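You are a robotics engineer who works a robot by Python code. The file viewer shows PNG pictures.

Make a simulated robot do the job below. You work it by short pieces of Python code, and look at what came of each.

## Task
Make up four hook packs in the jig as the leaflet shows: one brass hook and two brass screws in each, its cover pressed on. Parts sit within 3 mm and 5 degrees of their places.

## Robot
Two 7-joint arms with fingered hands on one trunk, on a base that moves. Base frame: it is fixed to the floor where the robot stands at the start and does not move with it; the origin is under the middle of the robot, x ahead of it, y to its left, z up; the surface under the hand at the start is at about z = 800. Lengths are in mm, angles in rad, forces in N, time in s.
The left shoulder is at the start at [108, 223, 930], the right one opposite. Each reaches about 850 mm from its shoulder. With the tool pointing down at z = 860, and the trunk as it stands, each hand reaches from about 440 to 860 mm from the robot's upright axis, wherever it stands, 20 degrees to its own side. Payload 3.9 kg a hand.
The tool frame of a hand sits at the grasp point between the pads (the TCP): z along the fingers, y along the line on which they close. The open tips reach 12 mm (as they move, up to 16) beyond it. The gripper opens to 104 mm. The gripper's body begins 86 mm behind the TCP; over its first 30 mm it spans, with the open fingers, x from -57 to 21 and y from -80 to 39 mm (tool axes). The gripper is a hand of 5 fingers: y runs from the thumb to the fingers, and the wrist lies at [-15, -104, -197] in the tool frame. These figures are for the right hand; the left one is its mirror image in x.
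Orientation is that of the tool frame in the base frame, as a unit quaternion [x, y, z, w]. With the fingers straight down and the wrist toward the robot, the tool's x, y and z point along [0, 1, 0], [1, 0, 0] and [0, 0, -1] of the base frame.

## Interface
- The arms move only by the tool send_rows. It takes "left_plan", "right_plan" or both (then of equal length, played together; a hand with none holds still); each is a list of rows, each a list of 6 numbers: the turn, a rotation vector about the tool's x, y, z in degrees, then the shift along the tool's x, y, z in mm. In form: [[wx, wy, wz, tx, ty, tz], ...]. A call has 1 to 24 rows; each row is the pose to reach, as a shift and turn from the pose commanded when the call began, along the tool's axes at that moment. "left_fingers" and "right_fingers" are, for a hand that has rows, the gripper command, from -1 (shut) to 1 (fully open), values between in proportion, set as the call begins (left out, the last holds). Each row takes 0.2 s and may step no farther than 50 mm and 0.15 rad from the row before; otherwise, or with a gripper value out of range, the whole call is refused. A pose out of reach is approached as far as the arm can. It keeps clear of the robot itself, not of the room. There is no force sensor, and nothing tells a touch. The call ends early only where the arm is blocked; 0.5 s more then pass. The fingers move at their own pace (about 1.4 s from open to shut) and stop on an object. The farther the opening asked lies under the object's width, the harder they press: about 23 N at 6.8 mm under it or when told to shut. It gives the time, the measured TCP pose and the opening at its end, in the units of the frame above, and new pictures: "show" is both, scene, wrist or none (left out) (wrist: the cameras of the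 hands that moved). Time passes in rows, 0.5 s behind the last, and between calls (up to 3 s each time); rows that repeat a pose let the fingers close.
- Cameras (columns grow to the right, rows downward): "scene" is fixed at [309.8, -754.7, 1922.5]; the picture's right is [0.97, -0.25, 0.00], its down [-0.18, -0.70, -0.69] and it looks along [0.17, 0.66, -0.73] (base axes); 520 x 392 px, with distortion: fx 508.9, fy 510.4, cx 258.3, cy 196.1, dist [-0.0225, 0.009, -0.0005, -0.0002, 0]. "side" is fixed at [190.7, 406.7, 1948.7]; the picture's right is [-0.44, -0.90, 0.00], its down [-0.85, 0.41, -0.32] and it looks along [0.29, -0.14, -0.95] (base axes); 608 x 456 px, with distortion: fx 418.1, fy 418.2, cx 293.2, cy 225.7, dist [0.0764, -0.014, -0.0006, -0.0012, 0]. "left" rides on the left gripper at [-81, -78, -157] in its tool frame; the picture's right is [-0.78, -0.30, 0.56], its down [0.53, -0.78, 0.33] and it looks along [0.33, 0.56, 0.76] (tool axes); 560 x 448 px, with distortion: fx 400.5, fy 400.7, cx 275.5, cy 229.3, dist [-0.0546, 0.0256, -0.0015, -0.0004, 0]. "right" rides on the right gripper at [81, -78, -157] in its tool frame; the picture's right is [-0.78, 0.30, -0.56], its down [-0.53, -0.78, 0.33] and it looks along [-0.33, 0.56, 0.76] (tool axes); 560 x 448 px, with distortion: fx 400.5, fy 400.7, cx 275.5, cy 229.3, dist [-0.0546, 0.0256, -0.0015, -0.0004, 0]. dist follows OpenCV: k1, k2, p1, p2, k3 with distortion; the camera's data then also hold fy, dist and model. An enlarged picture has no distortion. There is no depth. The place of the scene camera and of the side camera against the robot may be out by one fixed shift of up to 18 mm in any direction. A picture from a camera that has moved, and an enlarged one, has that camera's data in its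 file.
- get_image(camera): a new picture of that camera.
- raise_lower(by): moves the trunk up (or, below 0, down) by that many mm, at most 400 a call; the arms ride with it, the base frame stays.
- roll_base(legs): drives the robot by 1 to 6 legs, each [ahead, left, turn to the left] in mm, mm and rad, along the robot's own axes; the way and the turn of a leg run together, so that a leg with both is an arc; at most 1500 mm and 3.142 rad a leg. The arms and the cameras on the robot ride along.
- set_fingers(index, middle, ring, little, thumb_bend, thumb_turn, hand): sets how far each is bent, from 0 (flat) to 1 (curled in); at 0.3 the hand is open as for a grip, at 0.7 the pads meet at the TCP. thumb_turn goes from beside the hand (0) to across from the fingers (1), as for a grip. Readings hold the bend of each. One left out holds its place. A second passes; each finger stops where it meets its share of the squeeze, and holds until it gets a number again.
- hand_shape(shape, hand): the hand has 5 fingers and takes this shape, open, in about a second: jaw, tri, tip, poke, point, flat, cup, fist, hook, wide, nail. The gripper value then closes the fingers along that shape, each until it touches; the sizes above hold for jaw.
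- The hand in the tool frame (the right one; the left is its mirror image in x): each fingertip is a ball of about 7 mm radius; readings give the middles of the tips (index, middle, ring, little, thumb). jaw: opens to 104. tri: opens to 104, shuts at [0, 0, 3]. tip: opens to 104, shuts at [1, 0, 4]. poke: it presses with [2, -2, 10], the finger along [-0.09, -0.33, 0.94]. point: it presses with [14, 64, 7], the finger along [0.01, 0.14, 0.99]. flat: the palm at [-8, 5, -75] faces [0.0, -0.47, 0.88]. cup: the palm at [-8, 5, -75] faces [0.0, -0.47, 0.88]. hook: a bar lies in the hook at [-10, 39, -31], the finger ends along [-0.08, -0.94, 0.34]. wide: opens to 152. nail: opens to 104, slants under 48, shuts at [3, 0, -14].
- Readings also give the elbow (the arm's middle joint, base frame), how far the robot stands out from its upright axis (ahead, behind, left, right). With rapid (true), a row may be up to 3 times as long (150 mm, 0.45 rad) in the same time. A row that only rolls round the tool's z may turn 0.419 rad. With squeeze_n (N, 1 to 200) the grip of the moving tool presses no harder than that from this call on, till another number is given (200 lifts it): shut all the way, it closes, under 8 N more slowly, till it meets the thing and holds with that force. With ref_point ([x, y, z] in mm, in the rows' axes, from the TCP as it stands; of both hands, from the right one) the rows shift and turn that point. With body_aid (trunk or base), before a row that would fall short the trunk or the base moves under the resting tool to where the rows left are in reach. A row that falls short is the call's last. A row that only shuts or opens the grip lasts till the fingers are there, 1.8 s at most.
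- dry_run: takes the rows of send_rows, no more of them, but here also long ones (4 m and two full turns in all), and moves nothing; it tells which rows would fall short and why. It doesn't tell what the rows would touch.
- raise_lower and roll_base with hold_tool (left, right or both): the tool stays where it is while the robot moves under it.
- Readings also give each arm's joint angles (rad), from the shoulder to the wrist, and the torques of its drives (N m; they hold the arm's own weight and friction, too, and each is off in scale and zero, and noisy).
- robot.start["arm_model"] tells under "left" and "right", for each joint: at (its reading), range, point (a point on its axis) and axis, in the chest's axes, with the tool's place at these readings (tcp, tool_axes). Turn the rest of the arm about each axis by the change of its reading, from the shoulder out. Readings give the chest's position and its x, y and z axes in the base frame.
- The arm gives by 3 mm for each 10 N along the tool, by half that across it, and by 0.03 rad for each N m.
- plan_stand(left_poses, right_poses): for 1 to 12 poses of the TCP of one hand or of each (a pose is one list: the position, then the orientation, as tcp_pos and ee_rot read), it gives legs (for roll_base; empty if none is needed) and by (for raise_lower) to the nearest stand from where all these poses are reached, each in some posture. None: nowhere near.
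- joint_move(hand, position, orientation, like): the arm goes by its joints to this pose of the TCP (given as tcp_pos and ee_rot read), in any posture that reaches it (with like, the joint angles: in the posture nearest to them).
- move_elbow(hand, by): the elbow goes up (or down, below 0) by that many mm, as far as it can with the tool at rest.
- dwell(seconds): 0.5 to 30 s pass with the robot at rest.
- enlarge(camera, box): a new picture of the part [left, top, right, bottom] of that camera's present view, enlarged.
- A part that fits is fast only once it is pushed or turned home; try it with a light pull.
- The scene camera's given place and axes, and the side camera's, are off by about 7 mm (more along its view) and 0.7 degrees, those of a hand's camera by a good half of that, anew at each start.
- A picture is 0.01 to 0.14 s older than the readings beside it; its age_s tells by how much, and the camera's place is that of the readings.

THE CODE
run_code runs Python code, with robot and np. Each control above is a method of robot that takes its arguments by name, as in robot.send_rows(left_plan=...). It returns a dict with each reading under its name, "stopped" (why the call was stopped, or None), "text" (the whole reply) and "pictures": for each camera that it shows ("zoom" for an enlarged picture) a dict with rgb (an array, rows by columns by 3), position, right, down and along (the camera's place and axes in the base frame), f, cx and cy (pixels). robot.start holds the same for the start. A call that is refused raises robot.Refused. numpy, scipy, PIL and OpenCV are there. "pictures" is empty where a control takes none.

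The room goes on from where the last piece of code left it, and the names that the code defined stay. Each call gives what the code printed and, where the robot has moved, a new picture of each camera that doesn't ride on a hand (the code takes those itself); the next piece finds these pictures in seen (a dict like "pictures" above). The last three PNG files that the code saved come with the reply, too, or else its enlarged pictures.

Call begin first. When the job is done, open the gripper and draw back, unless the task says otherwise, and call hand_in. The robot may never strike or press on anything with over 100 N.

Request:
begin()

```text
The code runs in /workdir/runs/start0.
t: 0.0
left_tcp_pos: [543.3, 296.3, 1083.9]
left_ee_rot: [0.707, 0.707, 0.001, 0.0]
left_gripper_width: 103.7
left_shape: jaw
left_bend: [0.3, 0.3, 0.3, 0.3, 0.3, 0.97]
left_fingertips: [[-5.8, 58.7, 2.7], [9.8, 59.3, 3.6], [28.4, 60.4, -0.3], [42.8, 57.4, -19.7], [0.0, -59.2, 0.9]]
left_joint angles: [2.351, 0.805, -0.948, 1.494, 1.363, -2.014, 0.595]
left_joint torques: [11.43, -4.06, 5.82, -0.33, -0.51, 0.52, 0.07]
left_elbow: [320.4, 446.1, 1039.9]
right_tcp_pos: [595.5, -106.1, 1096.1]
right_ee_rot: [0.706, 0.708, -0.001, 0.0]
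right_gripper_width: 103.4
right_shape: jaw
right_bend: [0.3, 0.3, 0.3, 0.3, 0.3, 0.97]
right_fingertips: [[6.2, 58.8, 2.8], [-10.6, 59.8, 3.7], [-27.9, 58.9, 0.2], [-42.9, 56.9, -19.2], [-0.2, -59.2, 1.8]]
right_joint angles: [2.473, 0.361, -1.176, 1.236, -1.784, 1.876, -2.318]
right_joint torques: [14.79, 0.21, 3.64, -1.29, -0.45, -0.22, -0.04]
right_elbow: [370.5, -323.0, 1099.9]
trunk travel left (down, up): [-75.0, 316.0]
robot x, y, heading: [0.2, -2.8, 0.004]
stands out: [671.0, 451.0, 527.0, 399.0]
chest position: [74.7, 1.8, 943.3]
chest axes: [[0.9373, -0.0003, -0.3486], [0.0, 1.0, -0.0009], [0.3486, 0.0009, 0.9373]]
at 0 s; pictures: scene, side
```

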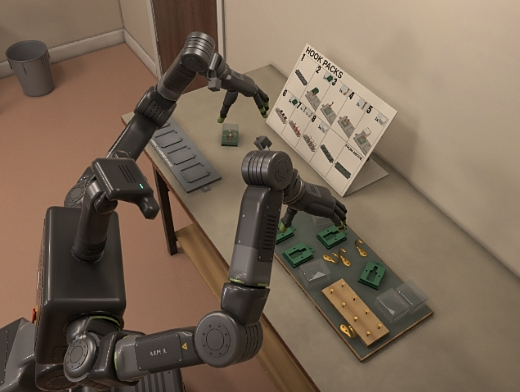

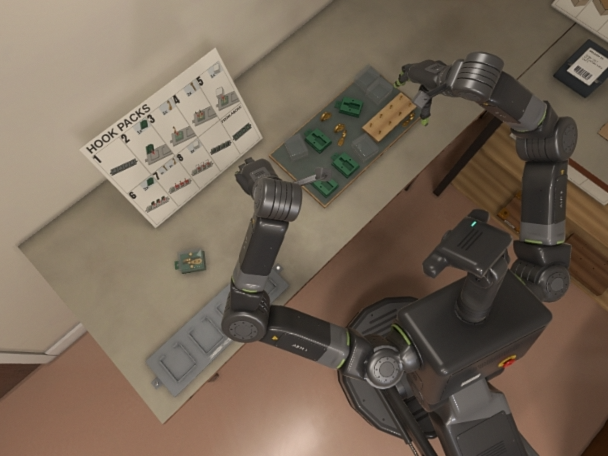

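```python
from PIL import Image
import cv2
def save(p,name):
    Image.fromarray(np.array(p['rgb']).astype(np.uint8)).save(name)
def zoom(cam,box,name):
    r=robot.enlarge(camera=cam,box=box)
    p=r['pictures']['zoom']; save(p,name); return p
p=zoom('scene',[260,35,400,205],'a.png')
print({k:v for k,v in p.items() if k!='rgb'},p['rgb'].shape)
p=zoom('side',[75,40,270,235],'b.png')
p=zoom('scene',[265,210,445,370],'c.png')
print(robot.start.keys())
print(robot.start['arm_model'])
```

```text
{'position': array([ 309.8, -754.7, 1922.5]), 'right': array([ 0.9683, -0.25  ,  0.    ]), 'down': array([-0.1817, -0.7041, -0.6865]), 'along': array([ 0.1716,  0.6647, -0.7271]), 'f': 1171.4, 'cx': 94.2, 'cy': 371.0, 'age_s': 0.029} (392, 520, 3)
dict_keys(['stopped', 'text', 't', 'left_tcp_pos', 'left_ee_rot', 'left_gripper_width', 'left_shape', 'left_bend', 'left_fingertips', 'left_joint angles', 'left_joint torques', 'left_elbow', 'right_tcp_pos', 'right_ee_rot', 'right_gripper_width', 'right_shape', 'right_bend', 'right_fingertips', 'right_joint angles', 'right_joint torques', 'right_elbow', 'trunk travel left (down, up)', 'robot x, y, heading', 'stands out', 'chest position', 'chest axes', 'pictures', 'arm_model'])
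{'left': {'at': [2.35096, 0.80442, -0.94702, 1.4947, 1.3638, -2.01428, 0.59463], 'range': [[-1.15192, 2.96706], [-0.40143, 2.56563], [-2.56563, 2.56563], [0.03491, 2.51327], [-2.86234, 2.86234], [-2.00713, 2.00713], [-3.00197, 3.00197]], 'point': [[36.6, 152.7, -0.1], [36.5, 222.2, 0.0], [84.8, 293.0, 48.2], [197.4, 446.9, 177.1], [211.1, 413.0, 268.9], [219.2, 308.7, 445.9], [265.6, 308.8, 416.4]], 'axis': [[0.0003, -1.0, -0.0009], [-0.7059, -0.0008, 0.7083], [-0.491, -0.7202, -0.4901], [0.8712, -0.4045, -0.2783], [-0.0395, 0.5072, -0.8609], [-0.3, -0.8279, -0.474], [-0.844, -0.0013, 0.5364]], 'slides': [False, False, False, False, False, False, False], 'tcp': [386.2, 294.0, 297.9], 'tool_axes': [[-0.0007, 1.0, 0.0014], [0.9363, 0.0001, 0.3512], [0.3512, 0.0016, -0.9363]]}, 'right': {'at': [2.47313, 0.36111, -1.176, 1.23657, -1.78373, 1.8771, -2.31745], 'range': [[-1.15192, 2.96706], [-0.40143, 2.56563], [-2.56563, 2.56563], [0.03491, 2.51327], [-2.86234, 2.86234], [-2.00713, 2.00713], [-3.00197, 3.00197]], 'point': [[36.7, -154.4, -0.3], [36.7, -223.9, -0.4], [93.4, -258.7, 71.9], [223.8, -322.5, 250.6], [244.4, -267.2, 329.8], [263.6, -123.4, 475.6], [309.9, -123.4, 446.1]], 'axis': [[0.0003, -1.0, -0.0009], [0.787, 0.0008, -0.617], [0.5773, -0.3537, 0.7359], [-0.8102, -0.3605, 0.4622], [0.0933, 0.6992, 0.7088], [-0.3945, 0.6796, -0.6185], [0.8435, 0.0008, -0.5371]], 'slides': [False, False, False, False, False, False, False], 'tcp': [430.5, -108.2, 327.5], 'tool_axes': [[-0.0004, 1.0, 0.0008], [0.9366, 0.0001, 0.3504], [0.3504, 0.0009, -0.9366]]}}
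at 0 s; pictures: a.png, b.png, c.png
```

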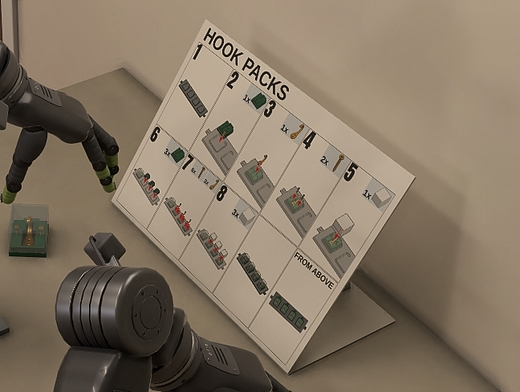

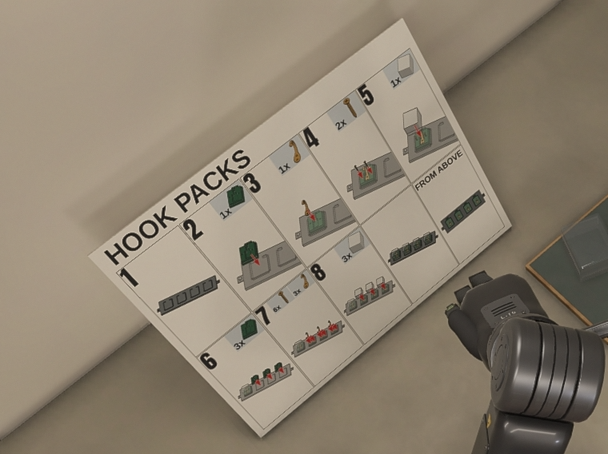

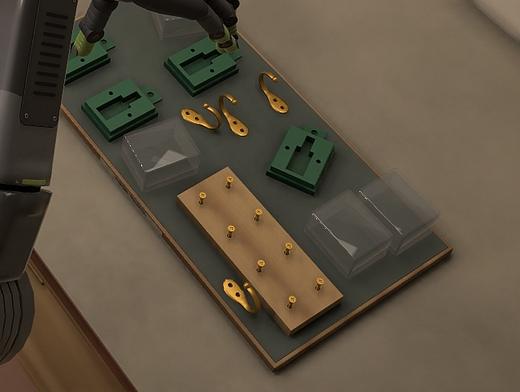

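```python
p=zoom('side',[110,95,190,170],'a.png')
p=zoom('side',[160,50,245,135],'b.png')
p=zoom('side',[140,135,230,215],'c.png')
```

```text
at 0 s; pictures: a.png, b.png, c.png
```

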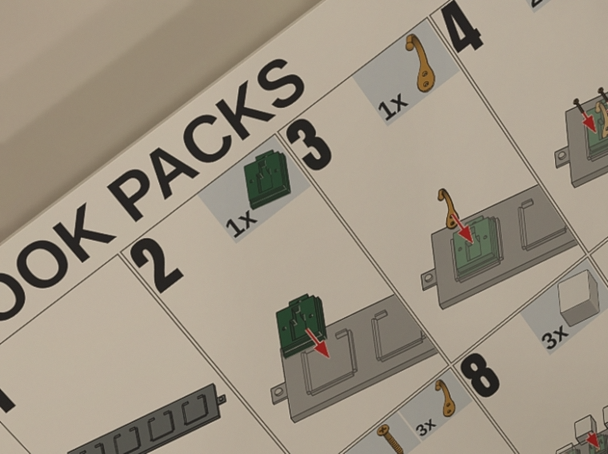

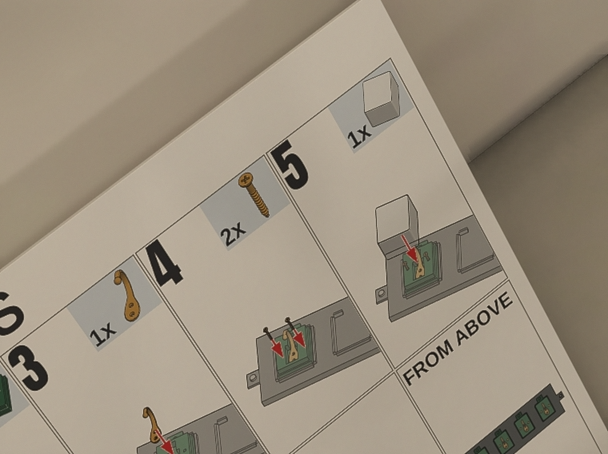

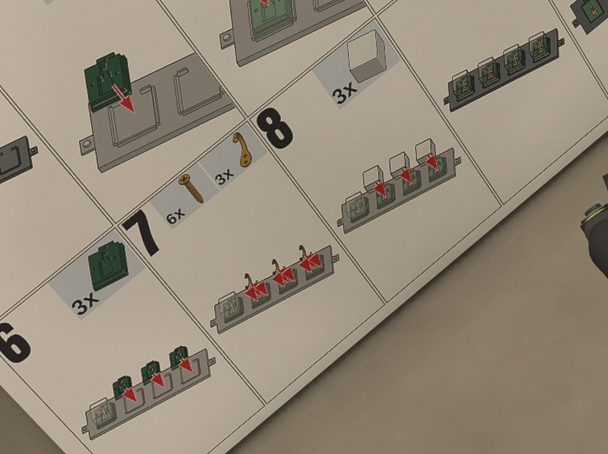

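```python
p=zoom('side',[190,105,270,175],'a.png')
p=zoom('side',[160,235,225,285],'b.png')
p=zoom('side',[135,250,305,410],'c.png')
```

```text
at 0 s; pictures: a.png, b.png, c.png
```

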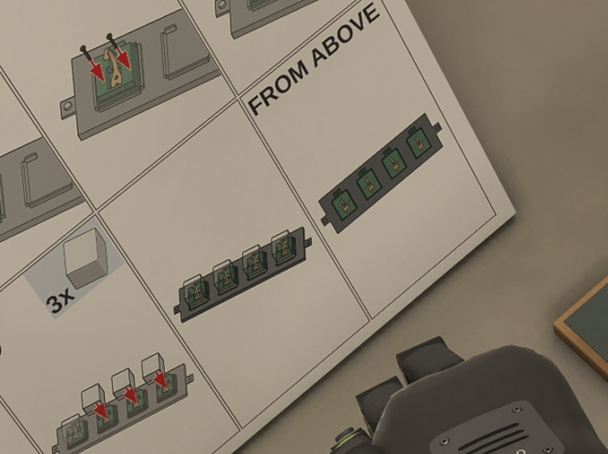

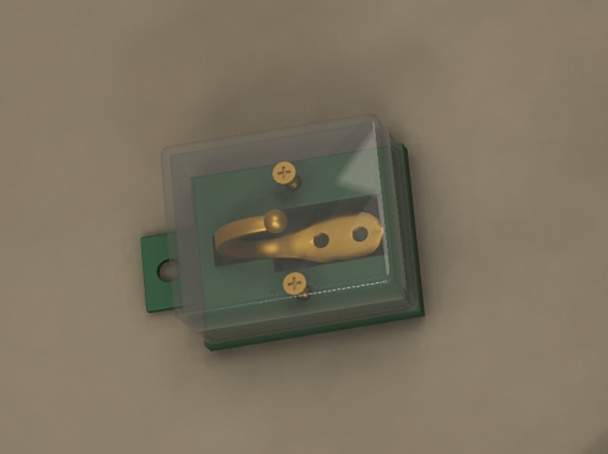

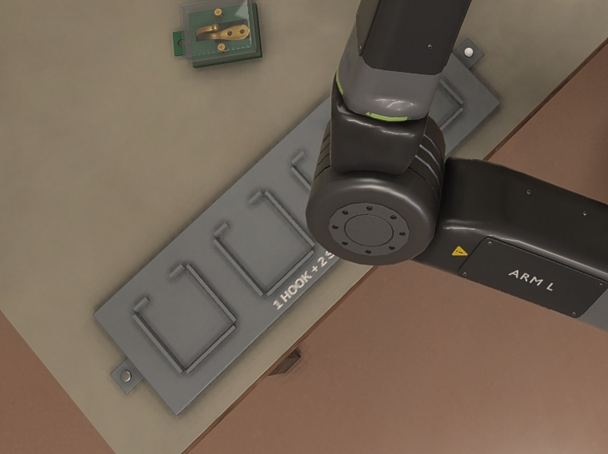

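```python
p=zoom('scene',[205,112,255,156],'a.png')
def img(cam,name=None):
    r=robot.get_image(camera=cam); p=r['pictures'][cam]
    if name: save(p,name)
    return p
pl=img('left','b.png'); pr=img('right','c.png')
print({k:v for k,v in pl.items() if k!='rgb'})
print({k:v for k,v in pr.items() if k!='rgb'})
```

```text
{'position': array([ 465. ,  214.7, 1241. ]), 'right': array([-0.2967, -0.7772, -0.555 ]), 'down': array([-0.7782,  0.5335, -0.3312]), 'along': array([ 0.5535,  0.3336, -0.7631]), 'f': 400.5, 'cx': 275.5, 'cy': 229.3, 'fy': 400.7, 'dist': array([-0.0546,  0.0256, -0.0015, -0.0004,  0.    ]), 'model': 'radial', 'age_s': 0.05}
{'position': array([ 518.2,  -24.6, 1255.2]), 'right': array([ 0.2977, -0.7753,  0.5571]), 'down': array([-0.7769, -0.5359, -0.3305]), 'along': array([ 0.5547, -0.3344, -0.7619]), 'f': 400.5, 'cx': 275.5, 'cy': 229.3, 'fy': 400.7, 'dist': array([-0.0546,  0.0256, -0.0015, -0.0004,  0.    ]), 'model': 'radial', 'age_s': 0.022}
at 0 s; pictures: a.png, b.png, c.png
```

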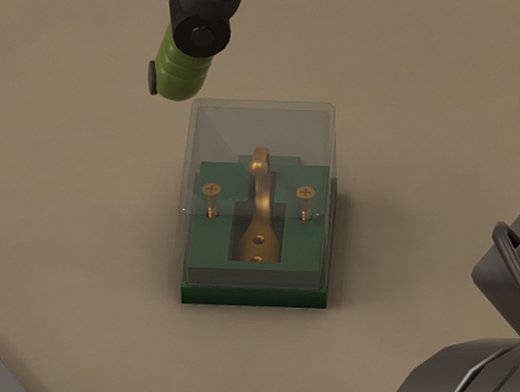

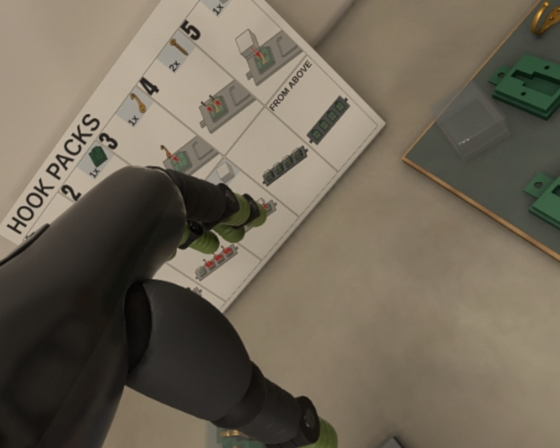

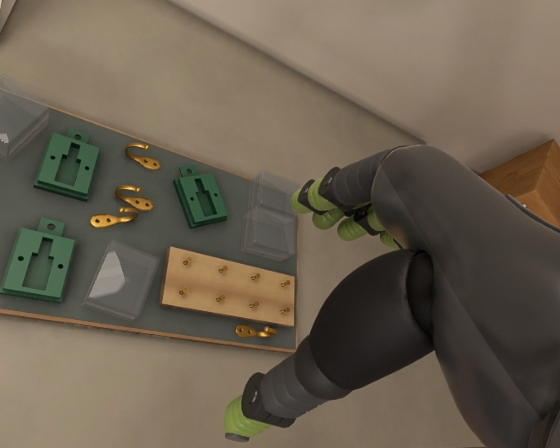

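```python
from scipy.spatial.transform import Rotation as Rot
np.set_printoptions(precision=1,suppress=True,linewidth=150)
def camR(p): return np.array([p['right'],p['down'],p['along']],float)
def Kof(p): return np.array([[p['f'],0,p['cx']],[0,p.get('fy',p['f']),p['cy']],[0,0,1.]])
def dist(p): 
    d=p.get('dist',None)
    return np.zeros(5) if d is None else np.array(d,float)
def ray(p,uv):
    n=cv2.undistortPoints(np.array(uv,float).reshape(1,1,2),Kof(p),dist(p)).ravel()
    d=camR(p).T@np.array([n[0],n[1],1.]); return np.array(p['position'],float),d/np.linalg.norm(d)
def onz(p,uv,z):
    o,d=ray(p,uv); return o+d*(z-o[2])/d[2]
def proj(p,P):
    P=np.atleast_2d(np.array(P,float)); c=(P-np.array(p['position']))@camR(p).T
    uv,_=cv2.projectPoints(c.reshape(-1,1,3),np.zeros(3),np.zeros(3),Kof(p),dist(p)); return uv.reshape(-1,2)
def tri(obs):
    A=np.zeros((3,3));b=np.zeros(3);rs=[]
    for p,uv in obs:
        o,d=ray(p,uv);M=np.eye(3)-np.outer(d,d);A+=M;b+=M@o;rs.append((o,M))
    X=np.linalg.solve(A,b); return X,np.array([np.linalg.norm(M@(X-o)) for o,M in rs])
sc=robot.start['pictures']['scene']; sd=robot.start['pictures']['side']
print({k:v for k,v in sc.items() if k!='rgb'})
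for n,uv in dict(jigA=(146,360),jigB=(165,398),jigear=(156,382),jigear2=(278,268),sample=(190,262),trayA=(270,156),trayB=(325,208),trayC=(372,66),leafA=(170,228),leafB=(263,138),tabA=(163,423),tabB=(17,245),tabC=(400,193)).items():
    print(n,onz(sd,uv,800))
for n,uv in dict(trayA=(361,361),trayB=(433,313),sample=(229,137),ear=(207,188),leafB=(344,197)).items(): print(n,onz(sc,uv,800))
print(tri([(sd,(278,268)),(sc,(207,188))]))
print(tri([(sd,(263,138)),(sc,(344,197)),(pl,(385,124))]))
print(tri([(sd,(270,156)),(pl,(402,158))]))
print(tri([(sd,(372,66)),(sc,(433,313))]))
```

```text
{'position': array([ 309.8, -754.7, 1922.5]), 'right': array([ 1. , -0.2,  0. ]), 'down': array([-0.2, -0.7, -0.7]), 'along': array([ 0.2,  0.7, -0.7]), 'f': 508.9, 'cx': 258.3, 'cy': 196.1, 'fy': 510.4, 'dist': array([-0.,  0., -0., -0.,  0.]), 'model': 'radial', 'age_s': 0.029}
jigA [376.5 737.9 800. ]
jigB [269.9 724.8 800. ]
jigear [315.2 732.5 800. ]
jigear2 [445.3 330.1 800. ]
sample [569.1 544.  800. ]
trayA [772.8 202.4 800. ]
trayB [547.6 129.  800. ]
trayC [ 922.6 -237.2  800. ]
leafA [687.7 558.4 800. ]
leafB [838.6 195.6 800. ]
tabA [219.2 747.8 800. ]
tabB [822.8 949.7 800. ]
tabC [492.5 -92.3 800. ]
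trayA [ 674.8 -298.8  800. ]
trayB [ 897.8 -226.4  800. ]
sample [547.1 563.7 800. ]
ear [430.3 344.1 800. ]
leafB [825.3 202.9 800. ]
(array([435.1, 330.5, 815.9]), array([6.6, 6.6]))
(array([827.2, 200.3, 804.7]), array([8.3, 3.7, 5.1]))
(array([765.9, 207. , 805.2]), array([5., 5.]))
(array([ 903. , -228.6,  812. ]), array([10.2, 10.2]))
at 0 s; pictures: none, as the robot has not moved
```

```python
import time
np.set_printoptions(precision=3,suppress=True,linewidth=170)
TH=np.radians(18)
U=np.array([np.cos(TH),np.sin(TH),0]);V=np.array([-np.sin(TH),np.cos(TH),0]);Z=np.array([0,0,1.])
def W(u,v,z): return U*u+V*v+Z*z
def T(P): P=np.array(P); return np.stack([P@U,P@V,P@Z],-1)
R0=np.array([[0,1,0],[1,0,0],[0,0,-1.]])
def Rz(a): return Rot.from_euler('z',a,degrees=True).as_matrix()
def Rdown(yaw): # yaw of tool y in table frame, deg
    return Rz(yaw+np.degrees(TH))@R0
def q(R): return Rot.from_matrix(R).as_quat().tolist()
S=dict(robot.start)
def upd(r):
    for k,v in r.items():
        if k not in('pictures',): S[k]=v
    if r.get('stopped'): print('STOPPED:',r['stopped'])
    return r
def pose(h): return np.array(S[h+'_tcp_pos'],float),Rot.from_quat(S[h+'_ee_rot']).as_matrix()
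def P7(p,R): return list(map(float,p))+q(R)
for name,ps in dict(
  a=[P7(W(530,540,850),Rdown(90)),P7(W(530,230,850),Rdown(90)),P7(W(650,-200,830),Rdown(0))],
  b=[P7(W(530,540,850),Rdown(0)),P7(W(530,230,850),Rdown(0)),P7(W(650,-200,830),Rdown(0))],
  c=[P7(W(530,540,850),Rdown(90)),P7(W(530,540,850),Rdown(0)),P7(W(780,-470,830),Rdown(0))],
  d=[P7(W(530,540,850),Rdown(-90)),P7(W(650,-200,830),Rdown(0))],
  ).items():
    for h in('right','left'):
        r=robot.plan_stand(**{h+'_poses':ps}); print(name,h,r['text'])
```

```text
a right legs: [[75.0, 300.0, 0.0], [0.0, 0.0, 0.262]]
by: 0.0
a left legs: [[75.0, 0.0, 0.0]]
by: 0.0
b right legs: [[0.0, 375.0, 0.0], [0.0, 0.0, 0.262]]
by: 0.0
b left legs: [[75.0, 0.0, 0.0]]
by: 0.0
c right legs: [[150.0, 150.0, 0.0], [0.0, 0.0, 1.047]]
by: 0.0
c left legs: [[225.0, 0.0, 0.0], [0.0, 0.0, -0.262]]
by: 0.0
d right legs: [[75.0, 450.0, 0.0], [0.0, 0.0, 0.524]]
by: 0.0
d left legs: [[150.0, 75.0, 0.0]]
by: 0.0
at 0 s; pictures: scene, side
```

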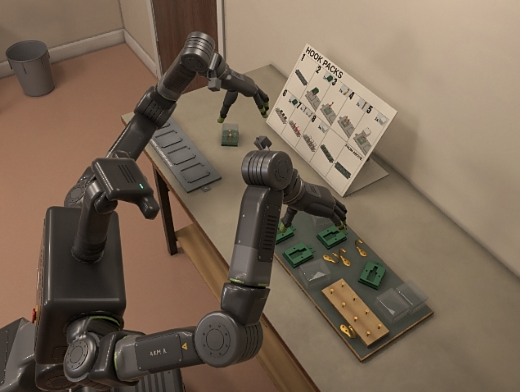

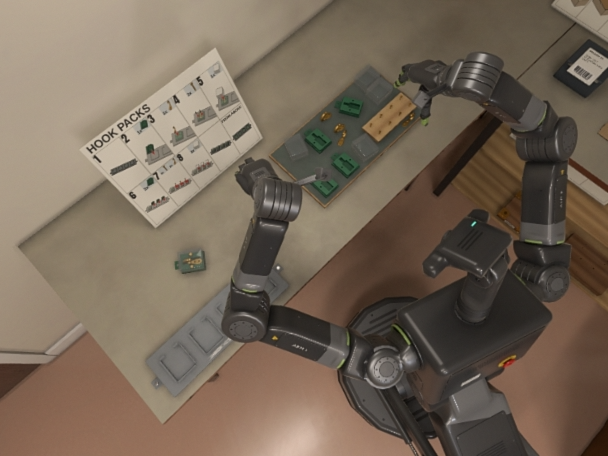

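```python
AM=robot.start['arm_model']
def chest():
    return np.array(S['chest position'],float),np.array(S['chest axes'],float).T
def fk(h,qq,ch=None,full=False):
    m=AM[h]; Rr=np.eye(3); t=np.zeros(3); pts=[];axs=[]
    for i in range(7):
        a=np.array(m['axis'][i]);a=a/np.linalg.norm(a);p=np.array(m['point'][i])
        pts.append(Rr@p+t);axs.append(Rr@a)
        Ri=Rot.from_rotvec(a*(qq[i]-m['at'][i])).as_matrix()
        t=Rr@(p-Ri@p)+t; Rr=Rr@Ri
    P=Rr@np.array(m['tcp'])+t; Rt=Rr@np.array(m['tool_axes']).T
    cp,cR=ch if ch is not None else chest()
    if full: return cR@P+cp,cR@Rt,np.array(pts)@cR.T+cp,np.array(axs)@cR.T
    return cR@P+cp,cR@Rt
for h in('left','right'):
    P,R_,pts,axs=fk(h,S[h+'_joint angles'],full=True);print(P,pose(h)[0]);print(pts)
def mkrows(p0,R0_,p1,R1,step=35,astep=0.12,nmin=1):
    dp=R0_.T@(p1-p0); rv=Rot.from_matrix(R0_.T@R1).as_rotvec()
    n=max(nmin,int(np.ceil(np.linalg.norm(dp)/step)),int(np.ceil(np.linalg.norm(rv)/astep)))
    return [list(map(float,np.r_[np.degrees(rv)*i/n,dp*i/n])) for i in range(1,n+1)]
def goto(h,p1,R1=None,step=35,astep=0.12,hold=0,verbose=True,**kw):
    p1=np.array(p1,float)
    for it in range(6):
        p0,R0_=pose(h)
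        if R1 is None: R1=R0_
        rows=mkrows(p0,R0_,p1,R1,step,astep)
        last=len(rows)<=24-hold
        rows=rows+[rows[-1]]*hold if last else rows[:20]
        r=upd(robot.send_rows(**{h+'_plan':rows},**kw))
        if last or r.get('stopped'): break
    p0,R0_=pose(h)
    if verbose: print(h,'at',T(p0),'err',T(p0-p1),'rot err',np.degrees(Rot.from_matrix(R0_@R1.T).as_rotvec()),'w',S[h+'_gripper_width'])
    return r
def dry(h,p1,R1):
    p0,R0_=pose(h)
    rows=mkrows(p0,R0_,np.array(p1,float),R1,1e9,1e9)
    return robot.dry_run(**{h+'_plan':rows})['text']
print(T(pose('right')[0]),T(pose('left')[0]))
print(dry('right',W(620,-250,1000),Rdown(0)))
r=goto('right',W(620,-250,1000),Rdown(0))
print(r['text'])
pr=img('right','a.png')
```

```text
[ 540.791  296.425 1087.45 ] [ 543.3  296.3 1083.9]
[[ 108.97   154.489  930.31 ]
 [ 108.911  223.989  930.376]
 [ 170.947  294.857  958.638]
 [ 321.351  448.931 1040.023]
 [ 366.311  415.174 1121.284]
 [ 435.886  311.135 1284.403]
 [ 469.079  311.253 1240.567]]
[ 592.646 -106.146 1100.351] [ 595.5 -106.1 1096.1]
[[ 108.994 -152.611  930.364]
 [ 108.959 -222.111  930.333]
 [ 187.318 -256.853  978.357]
 [ 371.858 -320.507 1100.432]
 [ 418.816 -265.176 1167.436]
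 [ 487.726 -121.309 1297.289]
 [ 520.866 -121.313 1253.519]]
[ 533.567 -284.927 1096.1  ] [ 608.271  113.909 1083.9  ]
every row is in reach
right fingertips at the last pose, as now bent (base frame): [[719.0, -24.0, 999.0], [725.0, -40.0, 998.0], [730.0, -56.0, 1002.0], [733.0, -71.0, 1021.0], [609.0, -65.0, 1000.0]]
right at [ 619.324 -250.755 1000.9  ] err [-0.676 -0.755  0.9  ] rot err [0.067 0.093 0.139] w 103.5
t: 2.1
left_tcp_pos: [543.4, 296.5, 1083.7]
left_ee_rot: [0.707, 0.707, 0.0, 0.0]
left_gripper_width: 103.7
left_shape: jaw
left_bend: [0.3, 0.3, 0.3, 0.3, 0.3, 0.97]
left_fingertips: [[-5.8, 58.7, 2.7], [9.8, 59.3, 3.6], [28.4, 60.4, -0.3], [42.8, 57.4, -19.7], [0.0, -59.2, 0.9]]
left_joint angles: [2.347, 0.806, -0.948, 1.497, 1.365, -2.012, 0.595]
left_joint torques: [11.16, -4.02, 5.91, -0.4, -0.52, 0.51, 0.05]
left_elbow: [319.5, 449.6, 1040.0]
right_tcp_pos: [666.5, -47.1, 1000.9]
right_ee_rot: [0.587, 0.81, 0.0, -0.001]
right_gripper_width: 103.5
right_shape: jaw
right_bend: [0.3, 0.3, 0.3, 0.3, 0.3, 0.97]
right_fingertips: [[6.2, 58.8, 2.8], [-10.6, 59.8, 3.7], [-27.9, 58.9, 0.2], [-42.9, 56.9, -19.2], [-0.2, -59.2, 1.8]]
right_joint angles: [2.285, 0.295, -1.255, 1.159, -1.766, 1.543, -2.583]
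right_joint torques: [16.79, 0.86, 4.91, -0.49, -0.25, -0.36, -0.07]
right_elbow: [403.9, -301.0, 1047.3]
right joints allow a turn about the tool's z of: [1.396, -0.349]
trunk travel left (down, up): [-75.0, 316.0]
robot x, y, heading: [0.2, -2.8, 0.004]
stands out: [745.0, 451.0, 528.0, 376.0]
chest position: [72.3, 0.9, 942.5]
chest axes: [[0.9378, -0.0004, -0.3473], [0.0, 1.0, -0.0011], [0.3473, 0.001, 0.9377]]
at 2 s; pictures: scene, side, a.png
```

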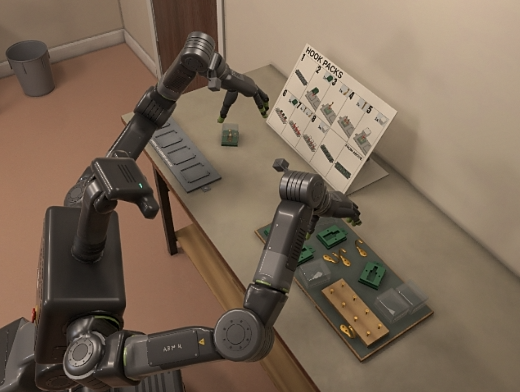

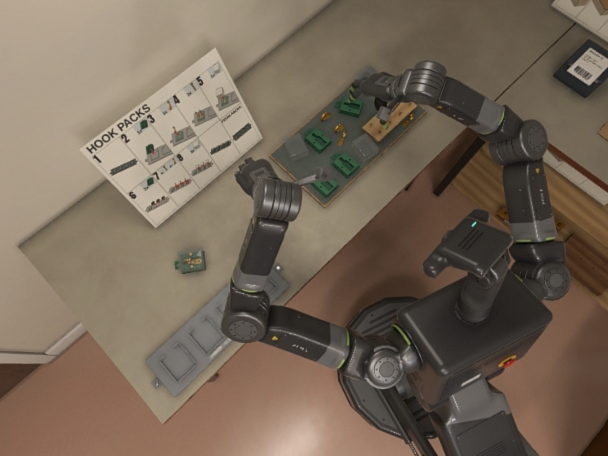

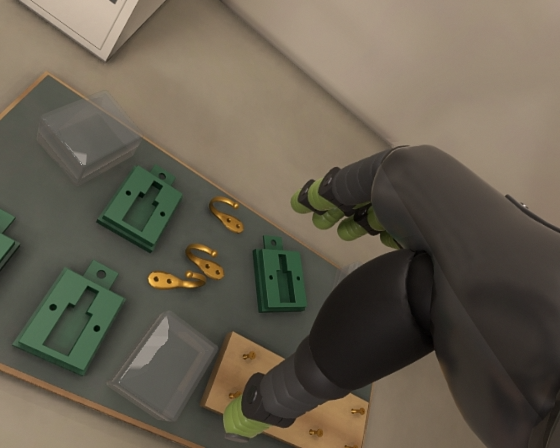

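```python
def _rot(a,t):
    K=np.array([[0,-a[2],a[1]],[a[2],0,-a[0]],[-a[1],a[0],0]]);return np.eye(3)+np.sin(t)*K+(1-np.cos(t))*K@K
_AM={h:dict(ax=np.array(AM[h]['axis'])/np.linalg.norm(AM[h]['axis'],axis=1)[:,None],pt=np.array(AM[h]['point']),at=np.array(AM[h]['at']),rg=np.array(AM[h]['range']),tcp=np.array(AM[h]['tcp']),ta=Rot.from_matrix(np.array(AM[h]['tool_axes']).T).as_matrix()) for h in('left','right')}
def fk2(h,qq,ch):
    m=_AM[h]; Rr=ch[1].copy(); t=ch[0].copy(); pts=np.zeros((7,3));axs=np.zeros((7,3))
    for i in range(7):
        a=m['ax'][i];p=m['pt'][i];pts[i]=Rr@p+t;axs[i]=Rr@a
        Ri=_rot(a,qq[i]-m['at'][i]); t=Rr@(p-Ri@p)+t; Rr=Rr@Ri
    return Rr@m['tcp']+t,Rr@m['ta'],pts,axs
def ik(h,P,R_,q0,ch,margin=0.08,n=60):
    qq=np.array(q0,float);rg=_AM[h]['rg'];lo=rg[:,0]+margin;hi=rg[:,1]-margin
    qq=np.clip(qq,lo,hi)
    for it in range(n):
        p,Rt,pts,axs=fk2(h,qq,ch)
        e=np.r_[(P-p)/300,cv2.Rodrigues(R_@Rt.T)[0].ravel()]
        if np.linalg.norm(e)<1e-3: return qq,pts
        J=np.vstack([np.cross(axs,p-pts).T/300,axs.T])
        act=np.ones(7)
        for k in range(2):
            Ja=J*act; dq=Ja.T@np.linalg.solve(Ja@Ja.T+1e-3*np.eye(6),e)
            bad=((qq<=lo+1e-6)&(dq<0))|((qq>=hi-1e-6)&(dq>0))
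            if not bad.any(): break
            act[bad]=0
        dq*=min(1,0.4/max(1e-9,np.abs(dq).max()))
        qq=np.clip(qq+dq,lo,hi)
    return None,None
ch0=chest()
def chest_at(u,v,hd):
    Rb=Rz(hd+18); return W(u,v,0)+Rb@ch0[0],Rb@ch0[1]
qL=np.array(S['left_joint angles']); qR=np.array([2.285, 0.295, -1.255, 1.159, -1.766+np.pi, -1.543, -2.583+np.pi])
def yawrange(h,P,ch,q0):
    out=[]
    for y in range(-150,151,15):
        qq,pts=ik(h,P,Rdown(y),q0,ch)
        if qq is not None and pts[3][2]>900: out.append(y)
    return (min(out),max(out),len(out)) if out else None
for st in[(50,0,-18),(50,50,0),(50,-100,0),(50,200,0)]:
    ch=chest_at(*st);print(st)
    for h,q0 in(('left',qL),('right',qR)):
        print(' ',h,[yawrange(h,W(*p),ch,q0) for p in[(530,540,830),(530,240,830),(620,-100,830),(720,-230,830),(620,-400,830),(740,-460,830)]])
```

```text
(50, 0, -18)
  left [(-105, 90, 12), (-150, -30, 9), (-150, 105, 13), (-90, 30, 9), (-75, -45, 3), None]
  right [None, None, (-75, 120, 14), (-75, 60, 10), (-120, 90, 15), (-60, 15, 6)]
(50, 50, 0)
  left [(-105, 105, 15), (-150, 105, 11), (-120, 30, 11), None, None, None]
  right [None, (0, 135, 10), (-120, 150, 19), (-120, 90, 15), (-135, 105, 17), (-105, 30, 10)]
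(50, -100, 0)
  left [(-60, 135, 14), (-150, 120, 17), (-150, 105, 15), (-75, 15, 7), None, None]
  right [None, None, (-105, 150, 18), (-105, 105, 15), (-135, 150, 20), (-105, 75, 13)]
(50, 200, 0)
  left [(-150, 120, 17), (-45, 105, 11), None, None, None, None]
  right [None, (-105, 150, 18), (-135, 150, 20), (-120, 60, 13), (-135, 45, 13), (-45, -45, 1)]
at 2 s; pictures: none, as the robot has not moved
```

```python
for uv in[(338,370),(350,325),(385,297),(350,405),(385,435)]: print('base edge',T(onz(sd,uv,200)),np.linalg.norm(onz(sd,uv,200)[:2]))
for uv in[(125,40),(157,80),(35,92),(0,78)]: print('floor',T(onz(sc,uv,0)))
for uv in[(172,252),]: print('leg',T(onz(sc,uv,0)))
for uv in[(435,195)]: print('leg',T(onz(sd,uv,0)))
r=upd(robot.roll_base(legs=[[0,0,float(TH)]]));print(r['text'])
print(T(pose('right')[0]),T(pose('left')[0]))
```

```text
base edge [179.508 206.264 200.   ] 273.43748345458545
base edge [264.328  47.782 200.   ] 268.61154858080744
base edge [ 241.858 -139.338  200.   ] 279.1241386351662
base edge [ 62.05  262.756 200.   ] 269.9834366102819
base edge [-95.942 241.934 200.   ] 260.2636866056619
floor [1054.018 2567.133    0.   ]
floor [1036.076 1968.823    0.   ]
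floor [ 312.957 2272.109    0.   ]
floor [ 158.871 2560.675    0.   ]
leg [498.945 631.347   0.   ]
leg [ 404.33  -751.662    0.   ]
t: 3.6
left_tcp_pos: [427.3, 446.8, 1083.8]
left_ee_rot: [0.589, 0.808, -0.001, -0.001]
left_gripper_width: 103.7
left_shape: jaw
left_bend: [0.3, 0.3, 0.3, 0.3, 0.3, 0.97]
left_fingertips: [[-5.8, 58.7, 2.7], [9.8, 59.3, 3.6], [28.4, 60.4, -0.3], [42.8, 57.4, -19.7], [0.0, -59.2, 0.9]]
left_joint angles: [2.347, 0.805, -0.948, 1.497, 1.365, -2.012, 0.597]
left_joint torques: [11.54, -3.2, 6.37, -1.19, -0.5, 0.41, 0.06]
left_elbow: [168.4, 522.2, 1039.3]
right_tcp_pos: [649.9, 157.7, 1001.5]
right_ee_rot: [0.455, 0.89, 0.001, -0.002]
right_gripper_width: 103.5
right_shape: jaw
right_bend: [0.3, 0.3, 0.3, 0.3, 0.3, 0.97]
right_fingertips: [[6.2, 58.8, 2.8], [-10.6, 59.8, 3.7], [-27.9, 58.9, 0.2], [-42.9, 56.9, -19.2], [-0.2, -59.2, 1.8]]
right_joint angles: [2.285, 0.297, -1.255, 1.161, -1.765, 1.543, -2.581]
right_joint torques: [17.11, 0.68, 5.05, -0.65, -0.3, -0.42, -0.08]
right_elbow: [476.8, -162.1, 1049.4]
trunk travel left (down, up): [-76.0, 316.0]
robot x, y, heading: [1.6, 0.6, 0.312]
stands out: [745.0, 451.0, 527.0, 378.0]
chest position: [69.5, 23.0, 942.6]
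chest axes: [[0.8927, 0.287, -0.3475], [-0.3063, 0.952, -0.0005], [0.3307, 0.1069, 0.9377]]
[ 666.824  -50.849 1001.5  ] [ 544.455  292.889 1083.8  ]
at 4 s; pictures: scene, side
```

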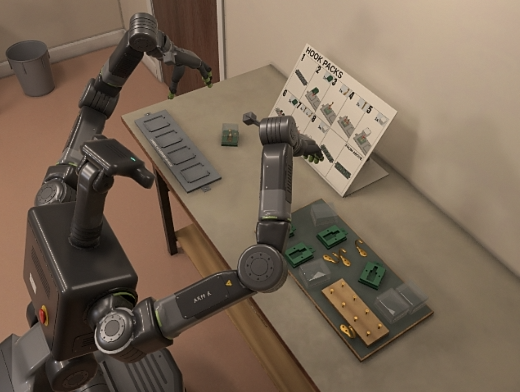

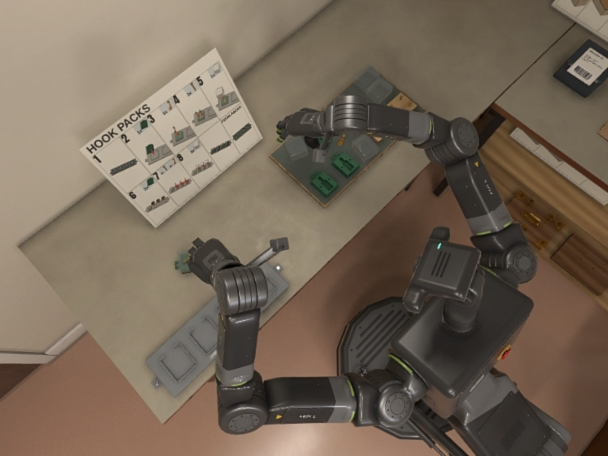

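```python
def base():
    x,y,hd=S['robot x, y, heading']; t=T([x,y,0]); return np.array([t[0],t[1],np.degrees(hd)-18])
def drive(u,v,hd=0,**kw):
    b=base(); d=Rz(-b[2])[:2,:2]@np.array([u-b[0],v-b[1]]); dh=np.radians(hd-b[2])
    legs=[[float(d[0]),float(d[1]),0.]]
    if abs(dh)>0.02: legs.append([0,0,float(dh)])
    r=upd(robot.roll_base(legs=legs,**kw)); print('base',base()); return r
r=goto('right',W(540,-220,1060),Rdown(0))
drive(80,-120)
P=W(600,-350,1060)
qq,pts=ik('right',P,Rdown(20),qR,chest());print(qq,T(pts))
r=upd(robot.joint_move(hand='right',position=P.tolist(),orientation=q(Rdown(20)),like=qq.tolist()));print(r['text'])
pr=img('right','a.png')
```

```text
right at [ 539.901 -219.481 1059.5  ] err [-0.099  0.519 -0.5  ] rot err [0.    0.    0.232] w 103.5
base [  76.329 -119.432   -0.238]
[ 2.368  0.834 -1.08   1.624  1.629 -1.796  0.504] [[ 183.079 -275.043  931.552]
 [ 182.8   -344.54   931.489]
 [ 241.959 -417.56   960.148]
 [ 387.907 -576.075 1041.255]
 [ 434.465 -529.386 1114.783]
 [ 507.001 -399.914 1257.174]
 [ 538.056 -388.569 1213.348]]
t: 14.9
left_tcp_pos: [538.5, 356.3, 1084.2]
left_ee_rot: [0.589, 0.808, -0.001, -0.001]
left_gripper_width: 103.7
left_shape: jaw
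left_bend: [0.3, 0.3, 0.3, 0.3, 0.3, 0.97]
left_fingertips: [[-5.8, 58.7, 2.7], [9.8, 59.3, 3.6], [28.4, 60.4, -0.3], [42.8, 57.4, -19.7], [0.0, -59.2, 0.9]]
left_joint angles: [2.32, 0.812, -0.946, 1.508, 1.36, -2.002, 0.599]
left_joint torques: [11.36, -4.5, 6.01, -0.72, -0.5, 0.52, 0.09]
left_elbow: [275.8, 436.3, 1042.8]
right_tcp_pos: [678.4, -147.5, 1060.9]
right_ee_rot: [0.44, 0.898, 0.002, 0.0]
right_gripper_width: 103.5
right_shape: jaw
right_bend: [0.3, 0.3, 0.3, 0.3, 0.3, 0.97]
right_fingertips: [[6.2, 58.8, 2.8], [-10.6, 59.8, 3.7], [-27.8, 60.7, -0.7], [-42.9, 56.9, -19.2], [-0.2, -59.2, 1.8]]
right_joint angles: [2.365, 0.85, -1.093, 1.644, 1.637, -1.78, 0.513]
right_joint torques: [12.45, -2.41, 4.43, -1.65, -0.2, 0.8, -0.07]
right_elbow: [543.9, -434.1, 1043.3]
trunk travel left (down, up): [-77.0, 314.0]
robot x, y, heading: [109.4, -90.0, 0.31]
stands out: [619.0, 450.0, 528.0, 535.0]
chest position: [176.8, -68.9, 949.8]
chest axes: [[0.8963, 0.2879, -0.3372], [-0.3058, 0.9521, -0.0001], [0.321, 0.1032, 0.9414]]
at 15 s; pictures: scene, side, a.png
```

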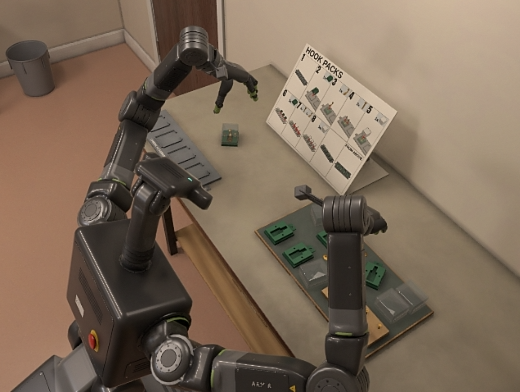

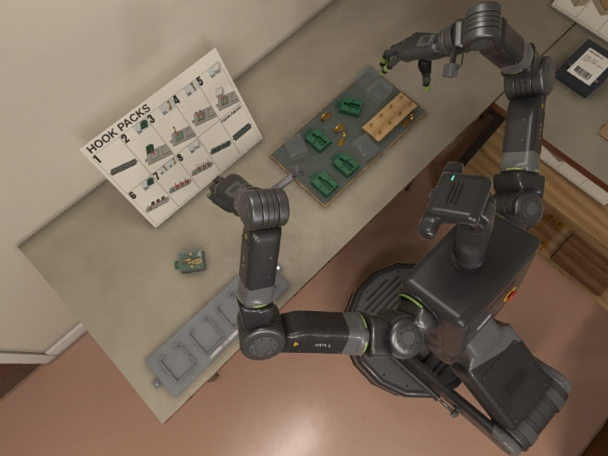

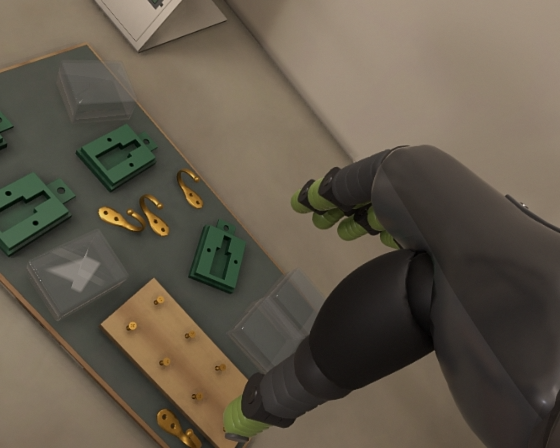

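```python
def mount(h):
    p=img(h); P,R_=pose(h)
    return R_.T@(np.array(p['position'])-P),camR(p)@R_
cR_,AR_=mount('right');print(cR_,AR_)
cL_,AL_=mount('left');print(cL_,AL_)
MNT={'right':(np.array([81,-78,-157.]),AR_),'left':(np.array([-81,-78,-157.]),AL_)}
def lookpos(h,target,R_,d,uv=(170,260)):
    c,A=MNT[h]; n=np.array([(uv[0]-275.5)/400.5,(uv[1]-229.3)/400.7,1]);n/=np.linalg.norm(n)
    return np.array(target)-R_@(c+A.T@n*d)
def Rt(yaw,tx=0,ty=0): return Rdown(yaw)@Rot.from_euler('xy',[tx,ty],degrees=True).as_matrix()
tg=W(700,-240,815)
views=[]
for (yaw,tx,ty,d) in[(20,0,0,330),(50,0,0,330),(80,0,0,330),(80,15,15,330),(40,25,20,330),(0,25,20,330),(-30,10,10,330),(-60,0,0,330),(-30,0,0,400),(0,-10,0,380)]:
    R_=Rt(yaw,tx,ty);P=lookpos('right',tg,R_,d)
    qq,pts=ik('right',P,R_,np.array(S['right_joint angles']),chest())
    print((yaw,tx,ty,d),T(P),T(MNT['right'][1][2]@R_.T),None if qq is None else (T(pts[3]),T(pts[5])))
```

```text
[  80.303  -76.196 -157.534] [[-0.776  0.297 -0.557]
 [-0.537 -0.775  0.334]
 [-0.332  0.558  0.761]]
[ -81.925  -78.995 -155.916] [[-0.776 -0.296  0.557]
 [ 0.536 -0.776  0.333]
 [ 0.334  0.557  0.76 ]]
(20, 0, 0, 330) [ 657.001 -284.541  954.882] [ 0.638 -0.122 -0.761] (array([ 420.428, -557.457, 1005.413]), array([ 564.004, -334.459, 1152.057]))
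(50, 0, 0, 330) [ 685.033 -300.073  954.882] [ 0.613  0.214 -0.761] (array([ 431.692, -549.462,  986.913]), array([ 629.385, -389.796, 1152.048]))
(80, 0, 0, 330) [ 717.074 -299.508  954.882] [ 0.424  0.491 -0.761] (array([ 467.936, -490.877,  996.927]), array([ 713.718, -405.008, 1152.043]))
(80, 15, 15, 330) [ 760.889 -268.547  952.395] [ 0.151  0.32  -0.935] None
(40, 25, 20, 330) [ 756.096 -293.333  946.941] [ 0.138  0.121 -0.983] None
(0, 25, 20, 330) [ 708.69  -316.913  946.941] [ 0.184  0.004 -0.983] (array([ 453.056, -513.367, 1006.437]), array([ 697.28 , -407.317, 1151.183]))
(-30, 10, 10, 330) [ 647.415 -270.071  955.464] [ 0.271 -0.365 -0.891] (array([ 436.128, -525.26 , 1034.989]), array([ 562.113, -280.611, 1161.965]))
(-60, 0, 0, 330) [ 648.669 -205.389  954.882] [-0.009 -0.649 -0.761] (array([ 437.905, -387.908, 1135.958]), array([ 583.383, -122.527, 1152.084]))
(-30, 0, 0, 400) [ 619.402 -211.625 1017.856] [ 0.317 -0.567 -0.761] (array([ 427.953, -446.908, 1126.646]), array([ 521.41 , -172.503, 1215.062]))
(0, -10, 0, 380) [ 593.164 -258.989  983.877] [ 0.681 -0.332 -0.652] (array([ 411.136, -551.057, 1045.39 ]), array([ 456.074, -274.098, 1159.941]))
at 15 s; pictures: none, as the robot has not moved
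```

```python
import pickle
def snap(h='right',box=None):
    if box is None: r=robot.get_image(camera=h); p=r['pictures'][h]
    else: r=robot.enlarge(camera=h,box=[float(b) for b in box]); p=r['pictures']['zoom']
    p=dict(p); p['tcp']=pose(h); p['h']=h; p['q']=list(S[h+'_joint angles']); p['ch']=chest(); return p
def zbox(p,X,half):
    uv=proj(p,X)[0]; hx=half*1.25
    x=np.clip(uv[0],hx,560-hx);y=np.clip(uv[1],half,448-half)
    return [round(x-hx),round(y-half),round(x+hx),round(y+half)]
views=[]
for (yaw,tx,ty,d) in[(20,0,0,330),(50,0,0,330),(80,0,0,330),(40,10,10,340),(0,25,20,330),(-30,10,10,330),(-60,0,0,330),(-30,0,0,400),(0,-10,0,380)]:
    R_=Rt(yaw,tx,ty);P=lookpos('right',tg,R_,d)
    r=goto('right',P,R_,hold=2)
    p=snap(); z=snap(box=zbox(p,tg,112)); views.append((p,z))
    Pp,Rr=pose('right');print('   mount',Rr.T@(np.array(p['position'])-Pp), np.degrees(Rot.from_matrix(AR_.T@camR(p)@Rr).as_rotvec()))
def mosaic(ims,nc,name,scale=1):
    ims=[np.array(i['rgb'] if isinstance(i,dict) else i).astype(np.uint8) for i in ims]
    h=max(i.shape[0] for i in ims);w=max(i.shape[1] for i in ims)
    nr=(len(ims)+nc-1)//nc; M=np.zeros((nr*h,nc*w,3),np.uint8)
    for k,i in enumerate(ims): M[k//nc*h:k//nc*h+i.shape[0],k%nc*w:k%nc*w+i.shape[1]]=i
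    if scale!=1: M=cv2.resize(M,None,fx=scale,fy=scale,interpolation=cv2.INTER_AREA)
    Image.fromarray(M).save(name)
mosaic([z for p,z in views],3,'a.png')
save(views[4][0],'b.png')
```

```text
right at [ 656.898 -284.623  954.7  ] err [-0.104 -0.082 -0.182] rot err [-0.359  0.048 -0.054] w 103.6
   mount [  81.764  -78.816 -157.41 ] [ 0.009 -0.133 -0.133]
right at [ 684.712 -299.338  955.1  ] err [-0.321  0.735  0.218] rot err [0.066 0.337 0.212] w 103.6
   mount [  80.715  -78.059 -156.239] [-0.031  0.069 -0.19 ]
right at [ 718.014 -299.749  954.4  ] err [ 0.94  -0.241 -0.482] rot err [ 0.13  -0.221  0.024] w 103.6
   mount [  81.004  -79.615 -156.972] [ 0.042 -0.017 -0.142]
right at [ 708.894 -302.254  963.7  ] err [ 0.445 -0.955 -1.465] rot err [-0.03   0.083  0.027] w 103.6
   mount [  82.476  -77.496 -158.084] [-0.137  0.03  -0.062]
right at [ 708.463 -316.203  947.7  ] err [-0.228  0.71   0.759] rot err [-0.359 -0.093  0.066] w 103.6
   mount [  81.524  -77.346 -158.76 ] [-0.039 -0.078 -0.106]
right at [ 646.82  -269.362  954.   ] err [-0.595  0.709 -1.464] rot err [ 0.392  0.055 -0.352] w 103.6
   mount [  82.22   -77.231 -159.377] [-0.176 -0.01   0.045]
right at [ 649.086 -205.433  956.7  ] err [ 0.417 -0.044  1.818] rot err [-0.011 -0.256  0.053] w 103.6
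   mount [  82.596  -77.998 -156.237] [-0.122  0.015 -0.169]
right at [ 618.753 -213.032 1016.6  ] err [-0.649 -1.407 -1.256] rot err [-0.394  0.123  0.232] w 103.6
   mount [  82.     -78.613 -158.539] [-0.046  0.047 -0.177]
right at [ 593.174 -259.397  984.6  ] err [ 0.01  -0.407  0.723] rot err [ 0.34  -0.209 -0.015] w 103.6
   mount [  81.196  -76.635 -158.193] [-0.211 -0.039 -0.097]
at 31 s; pictures: scene, side, a.png, b.png
```

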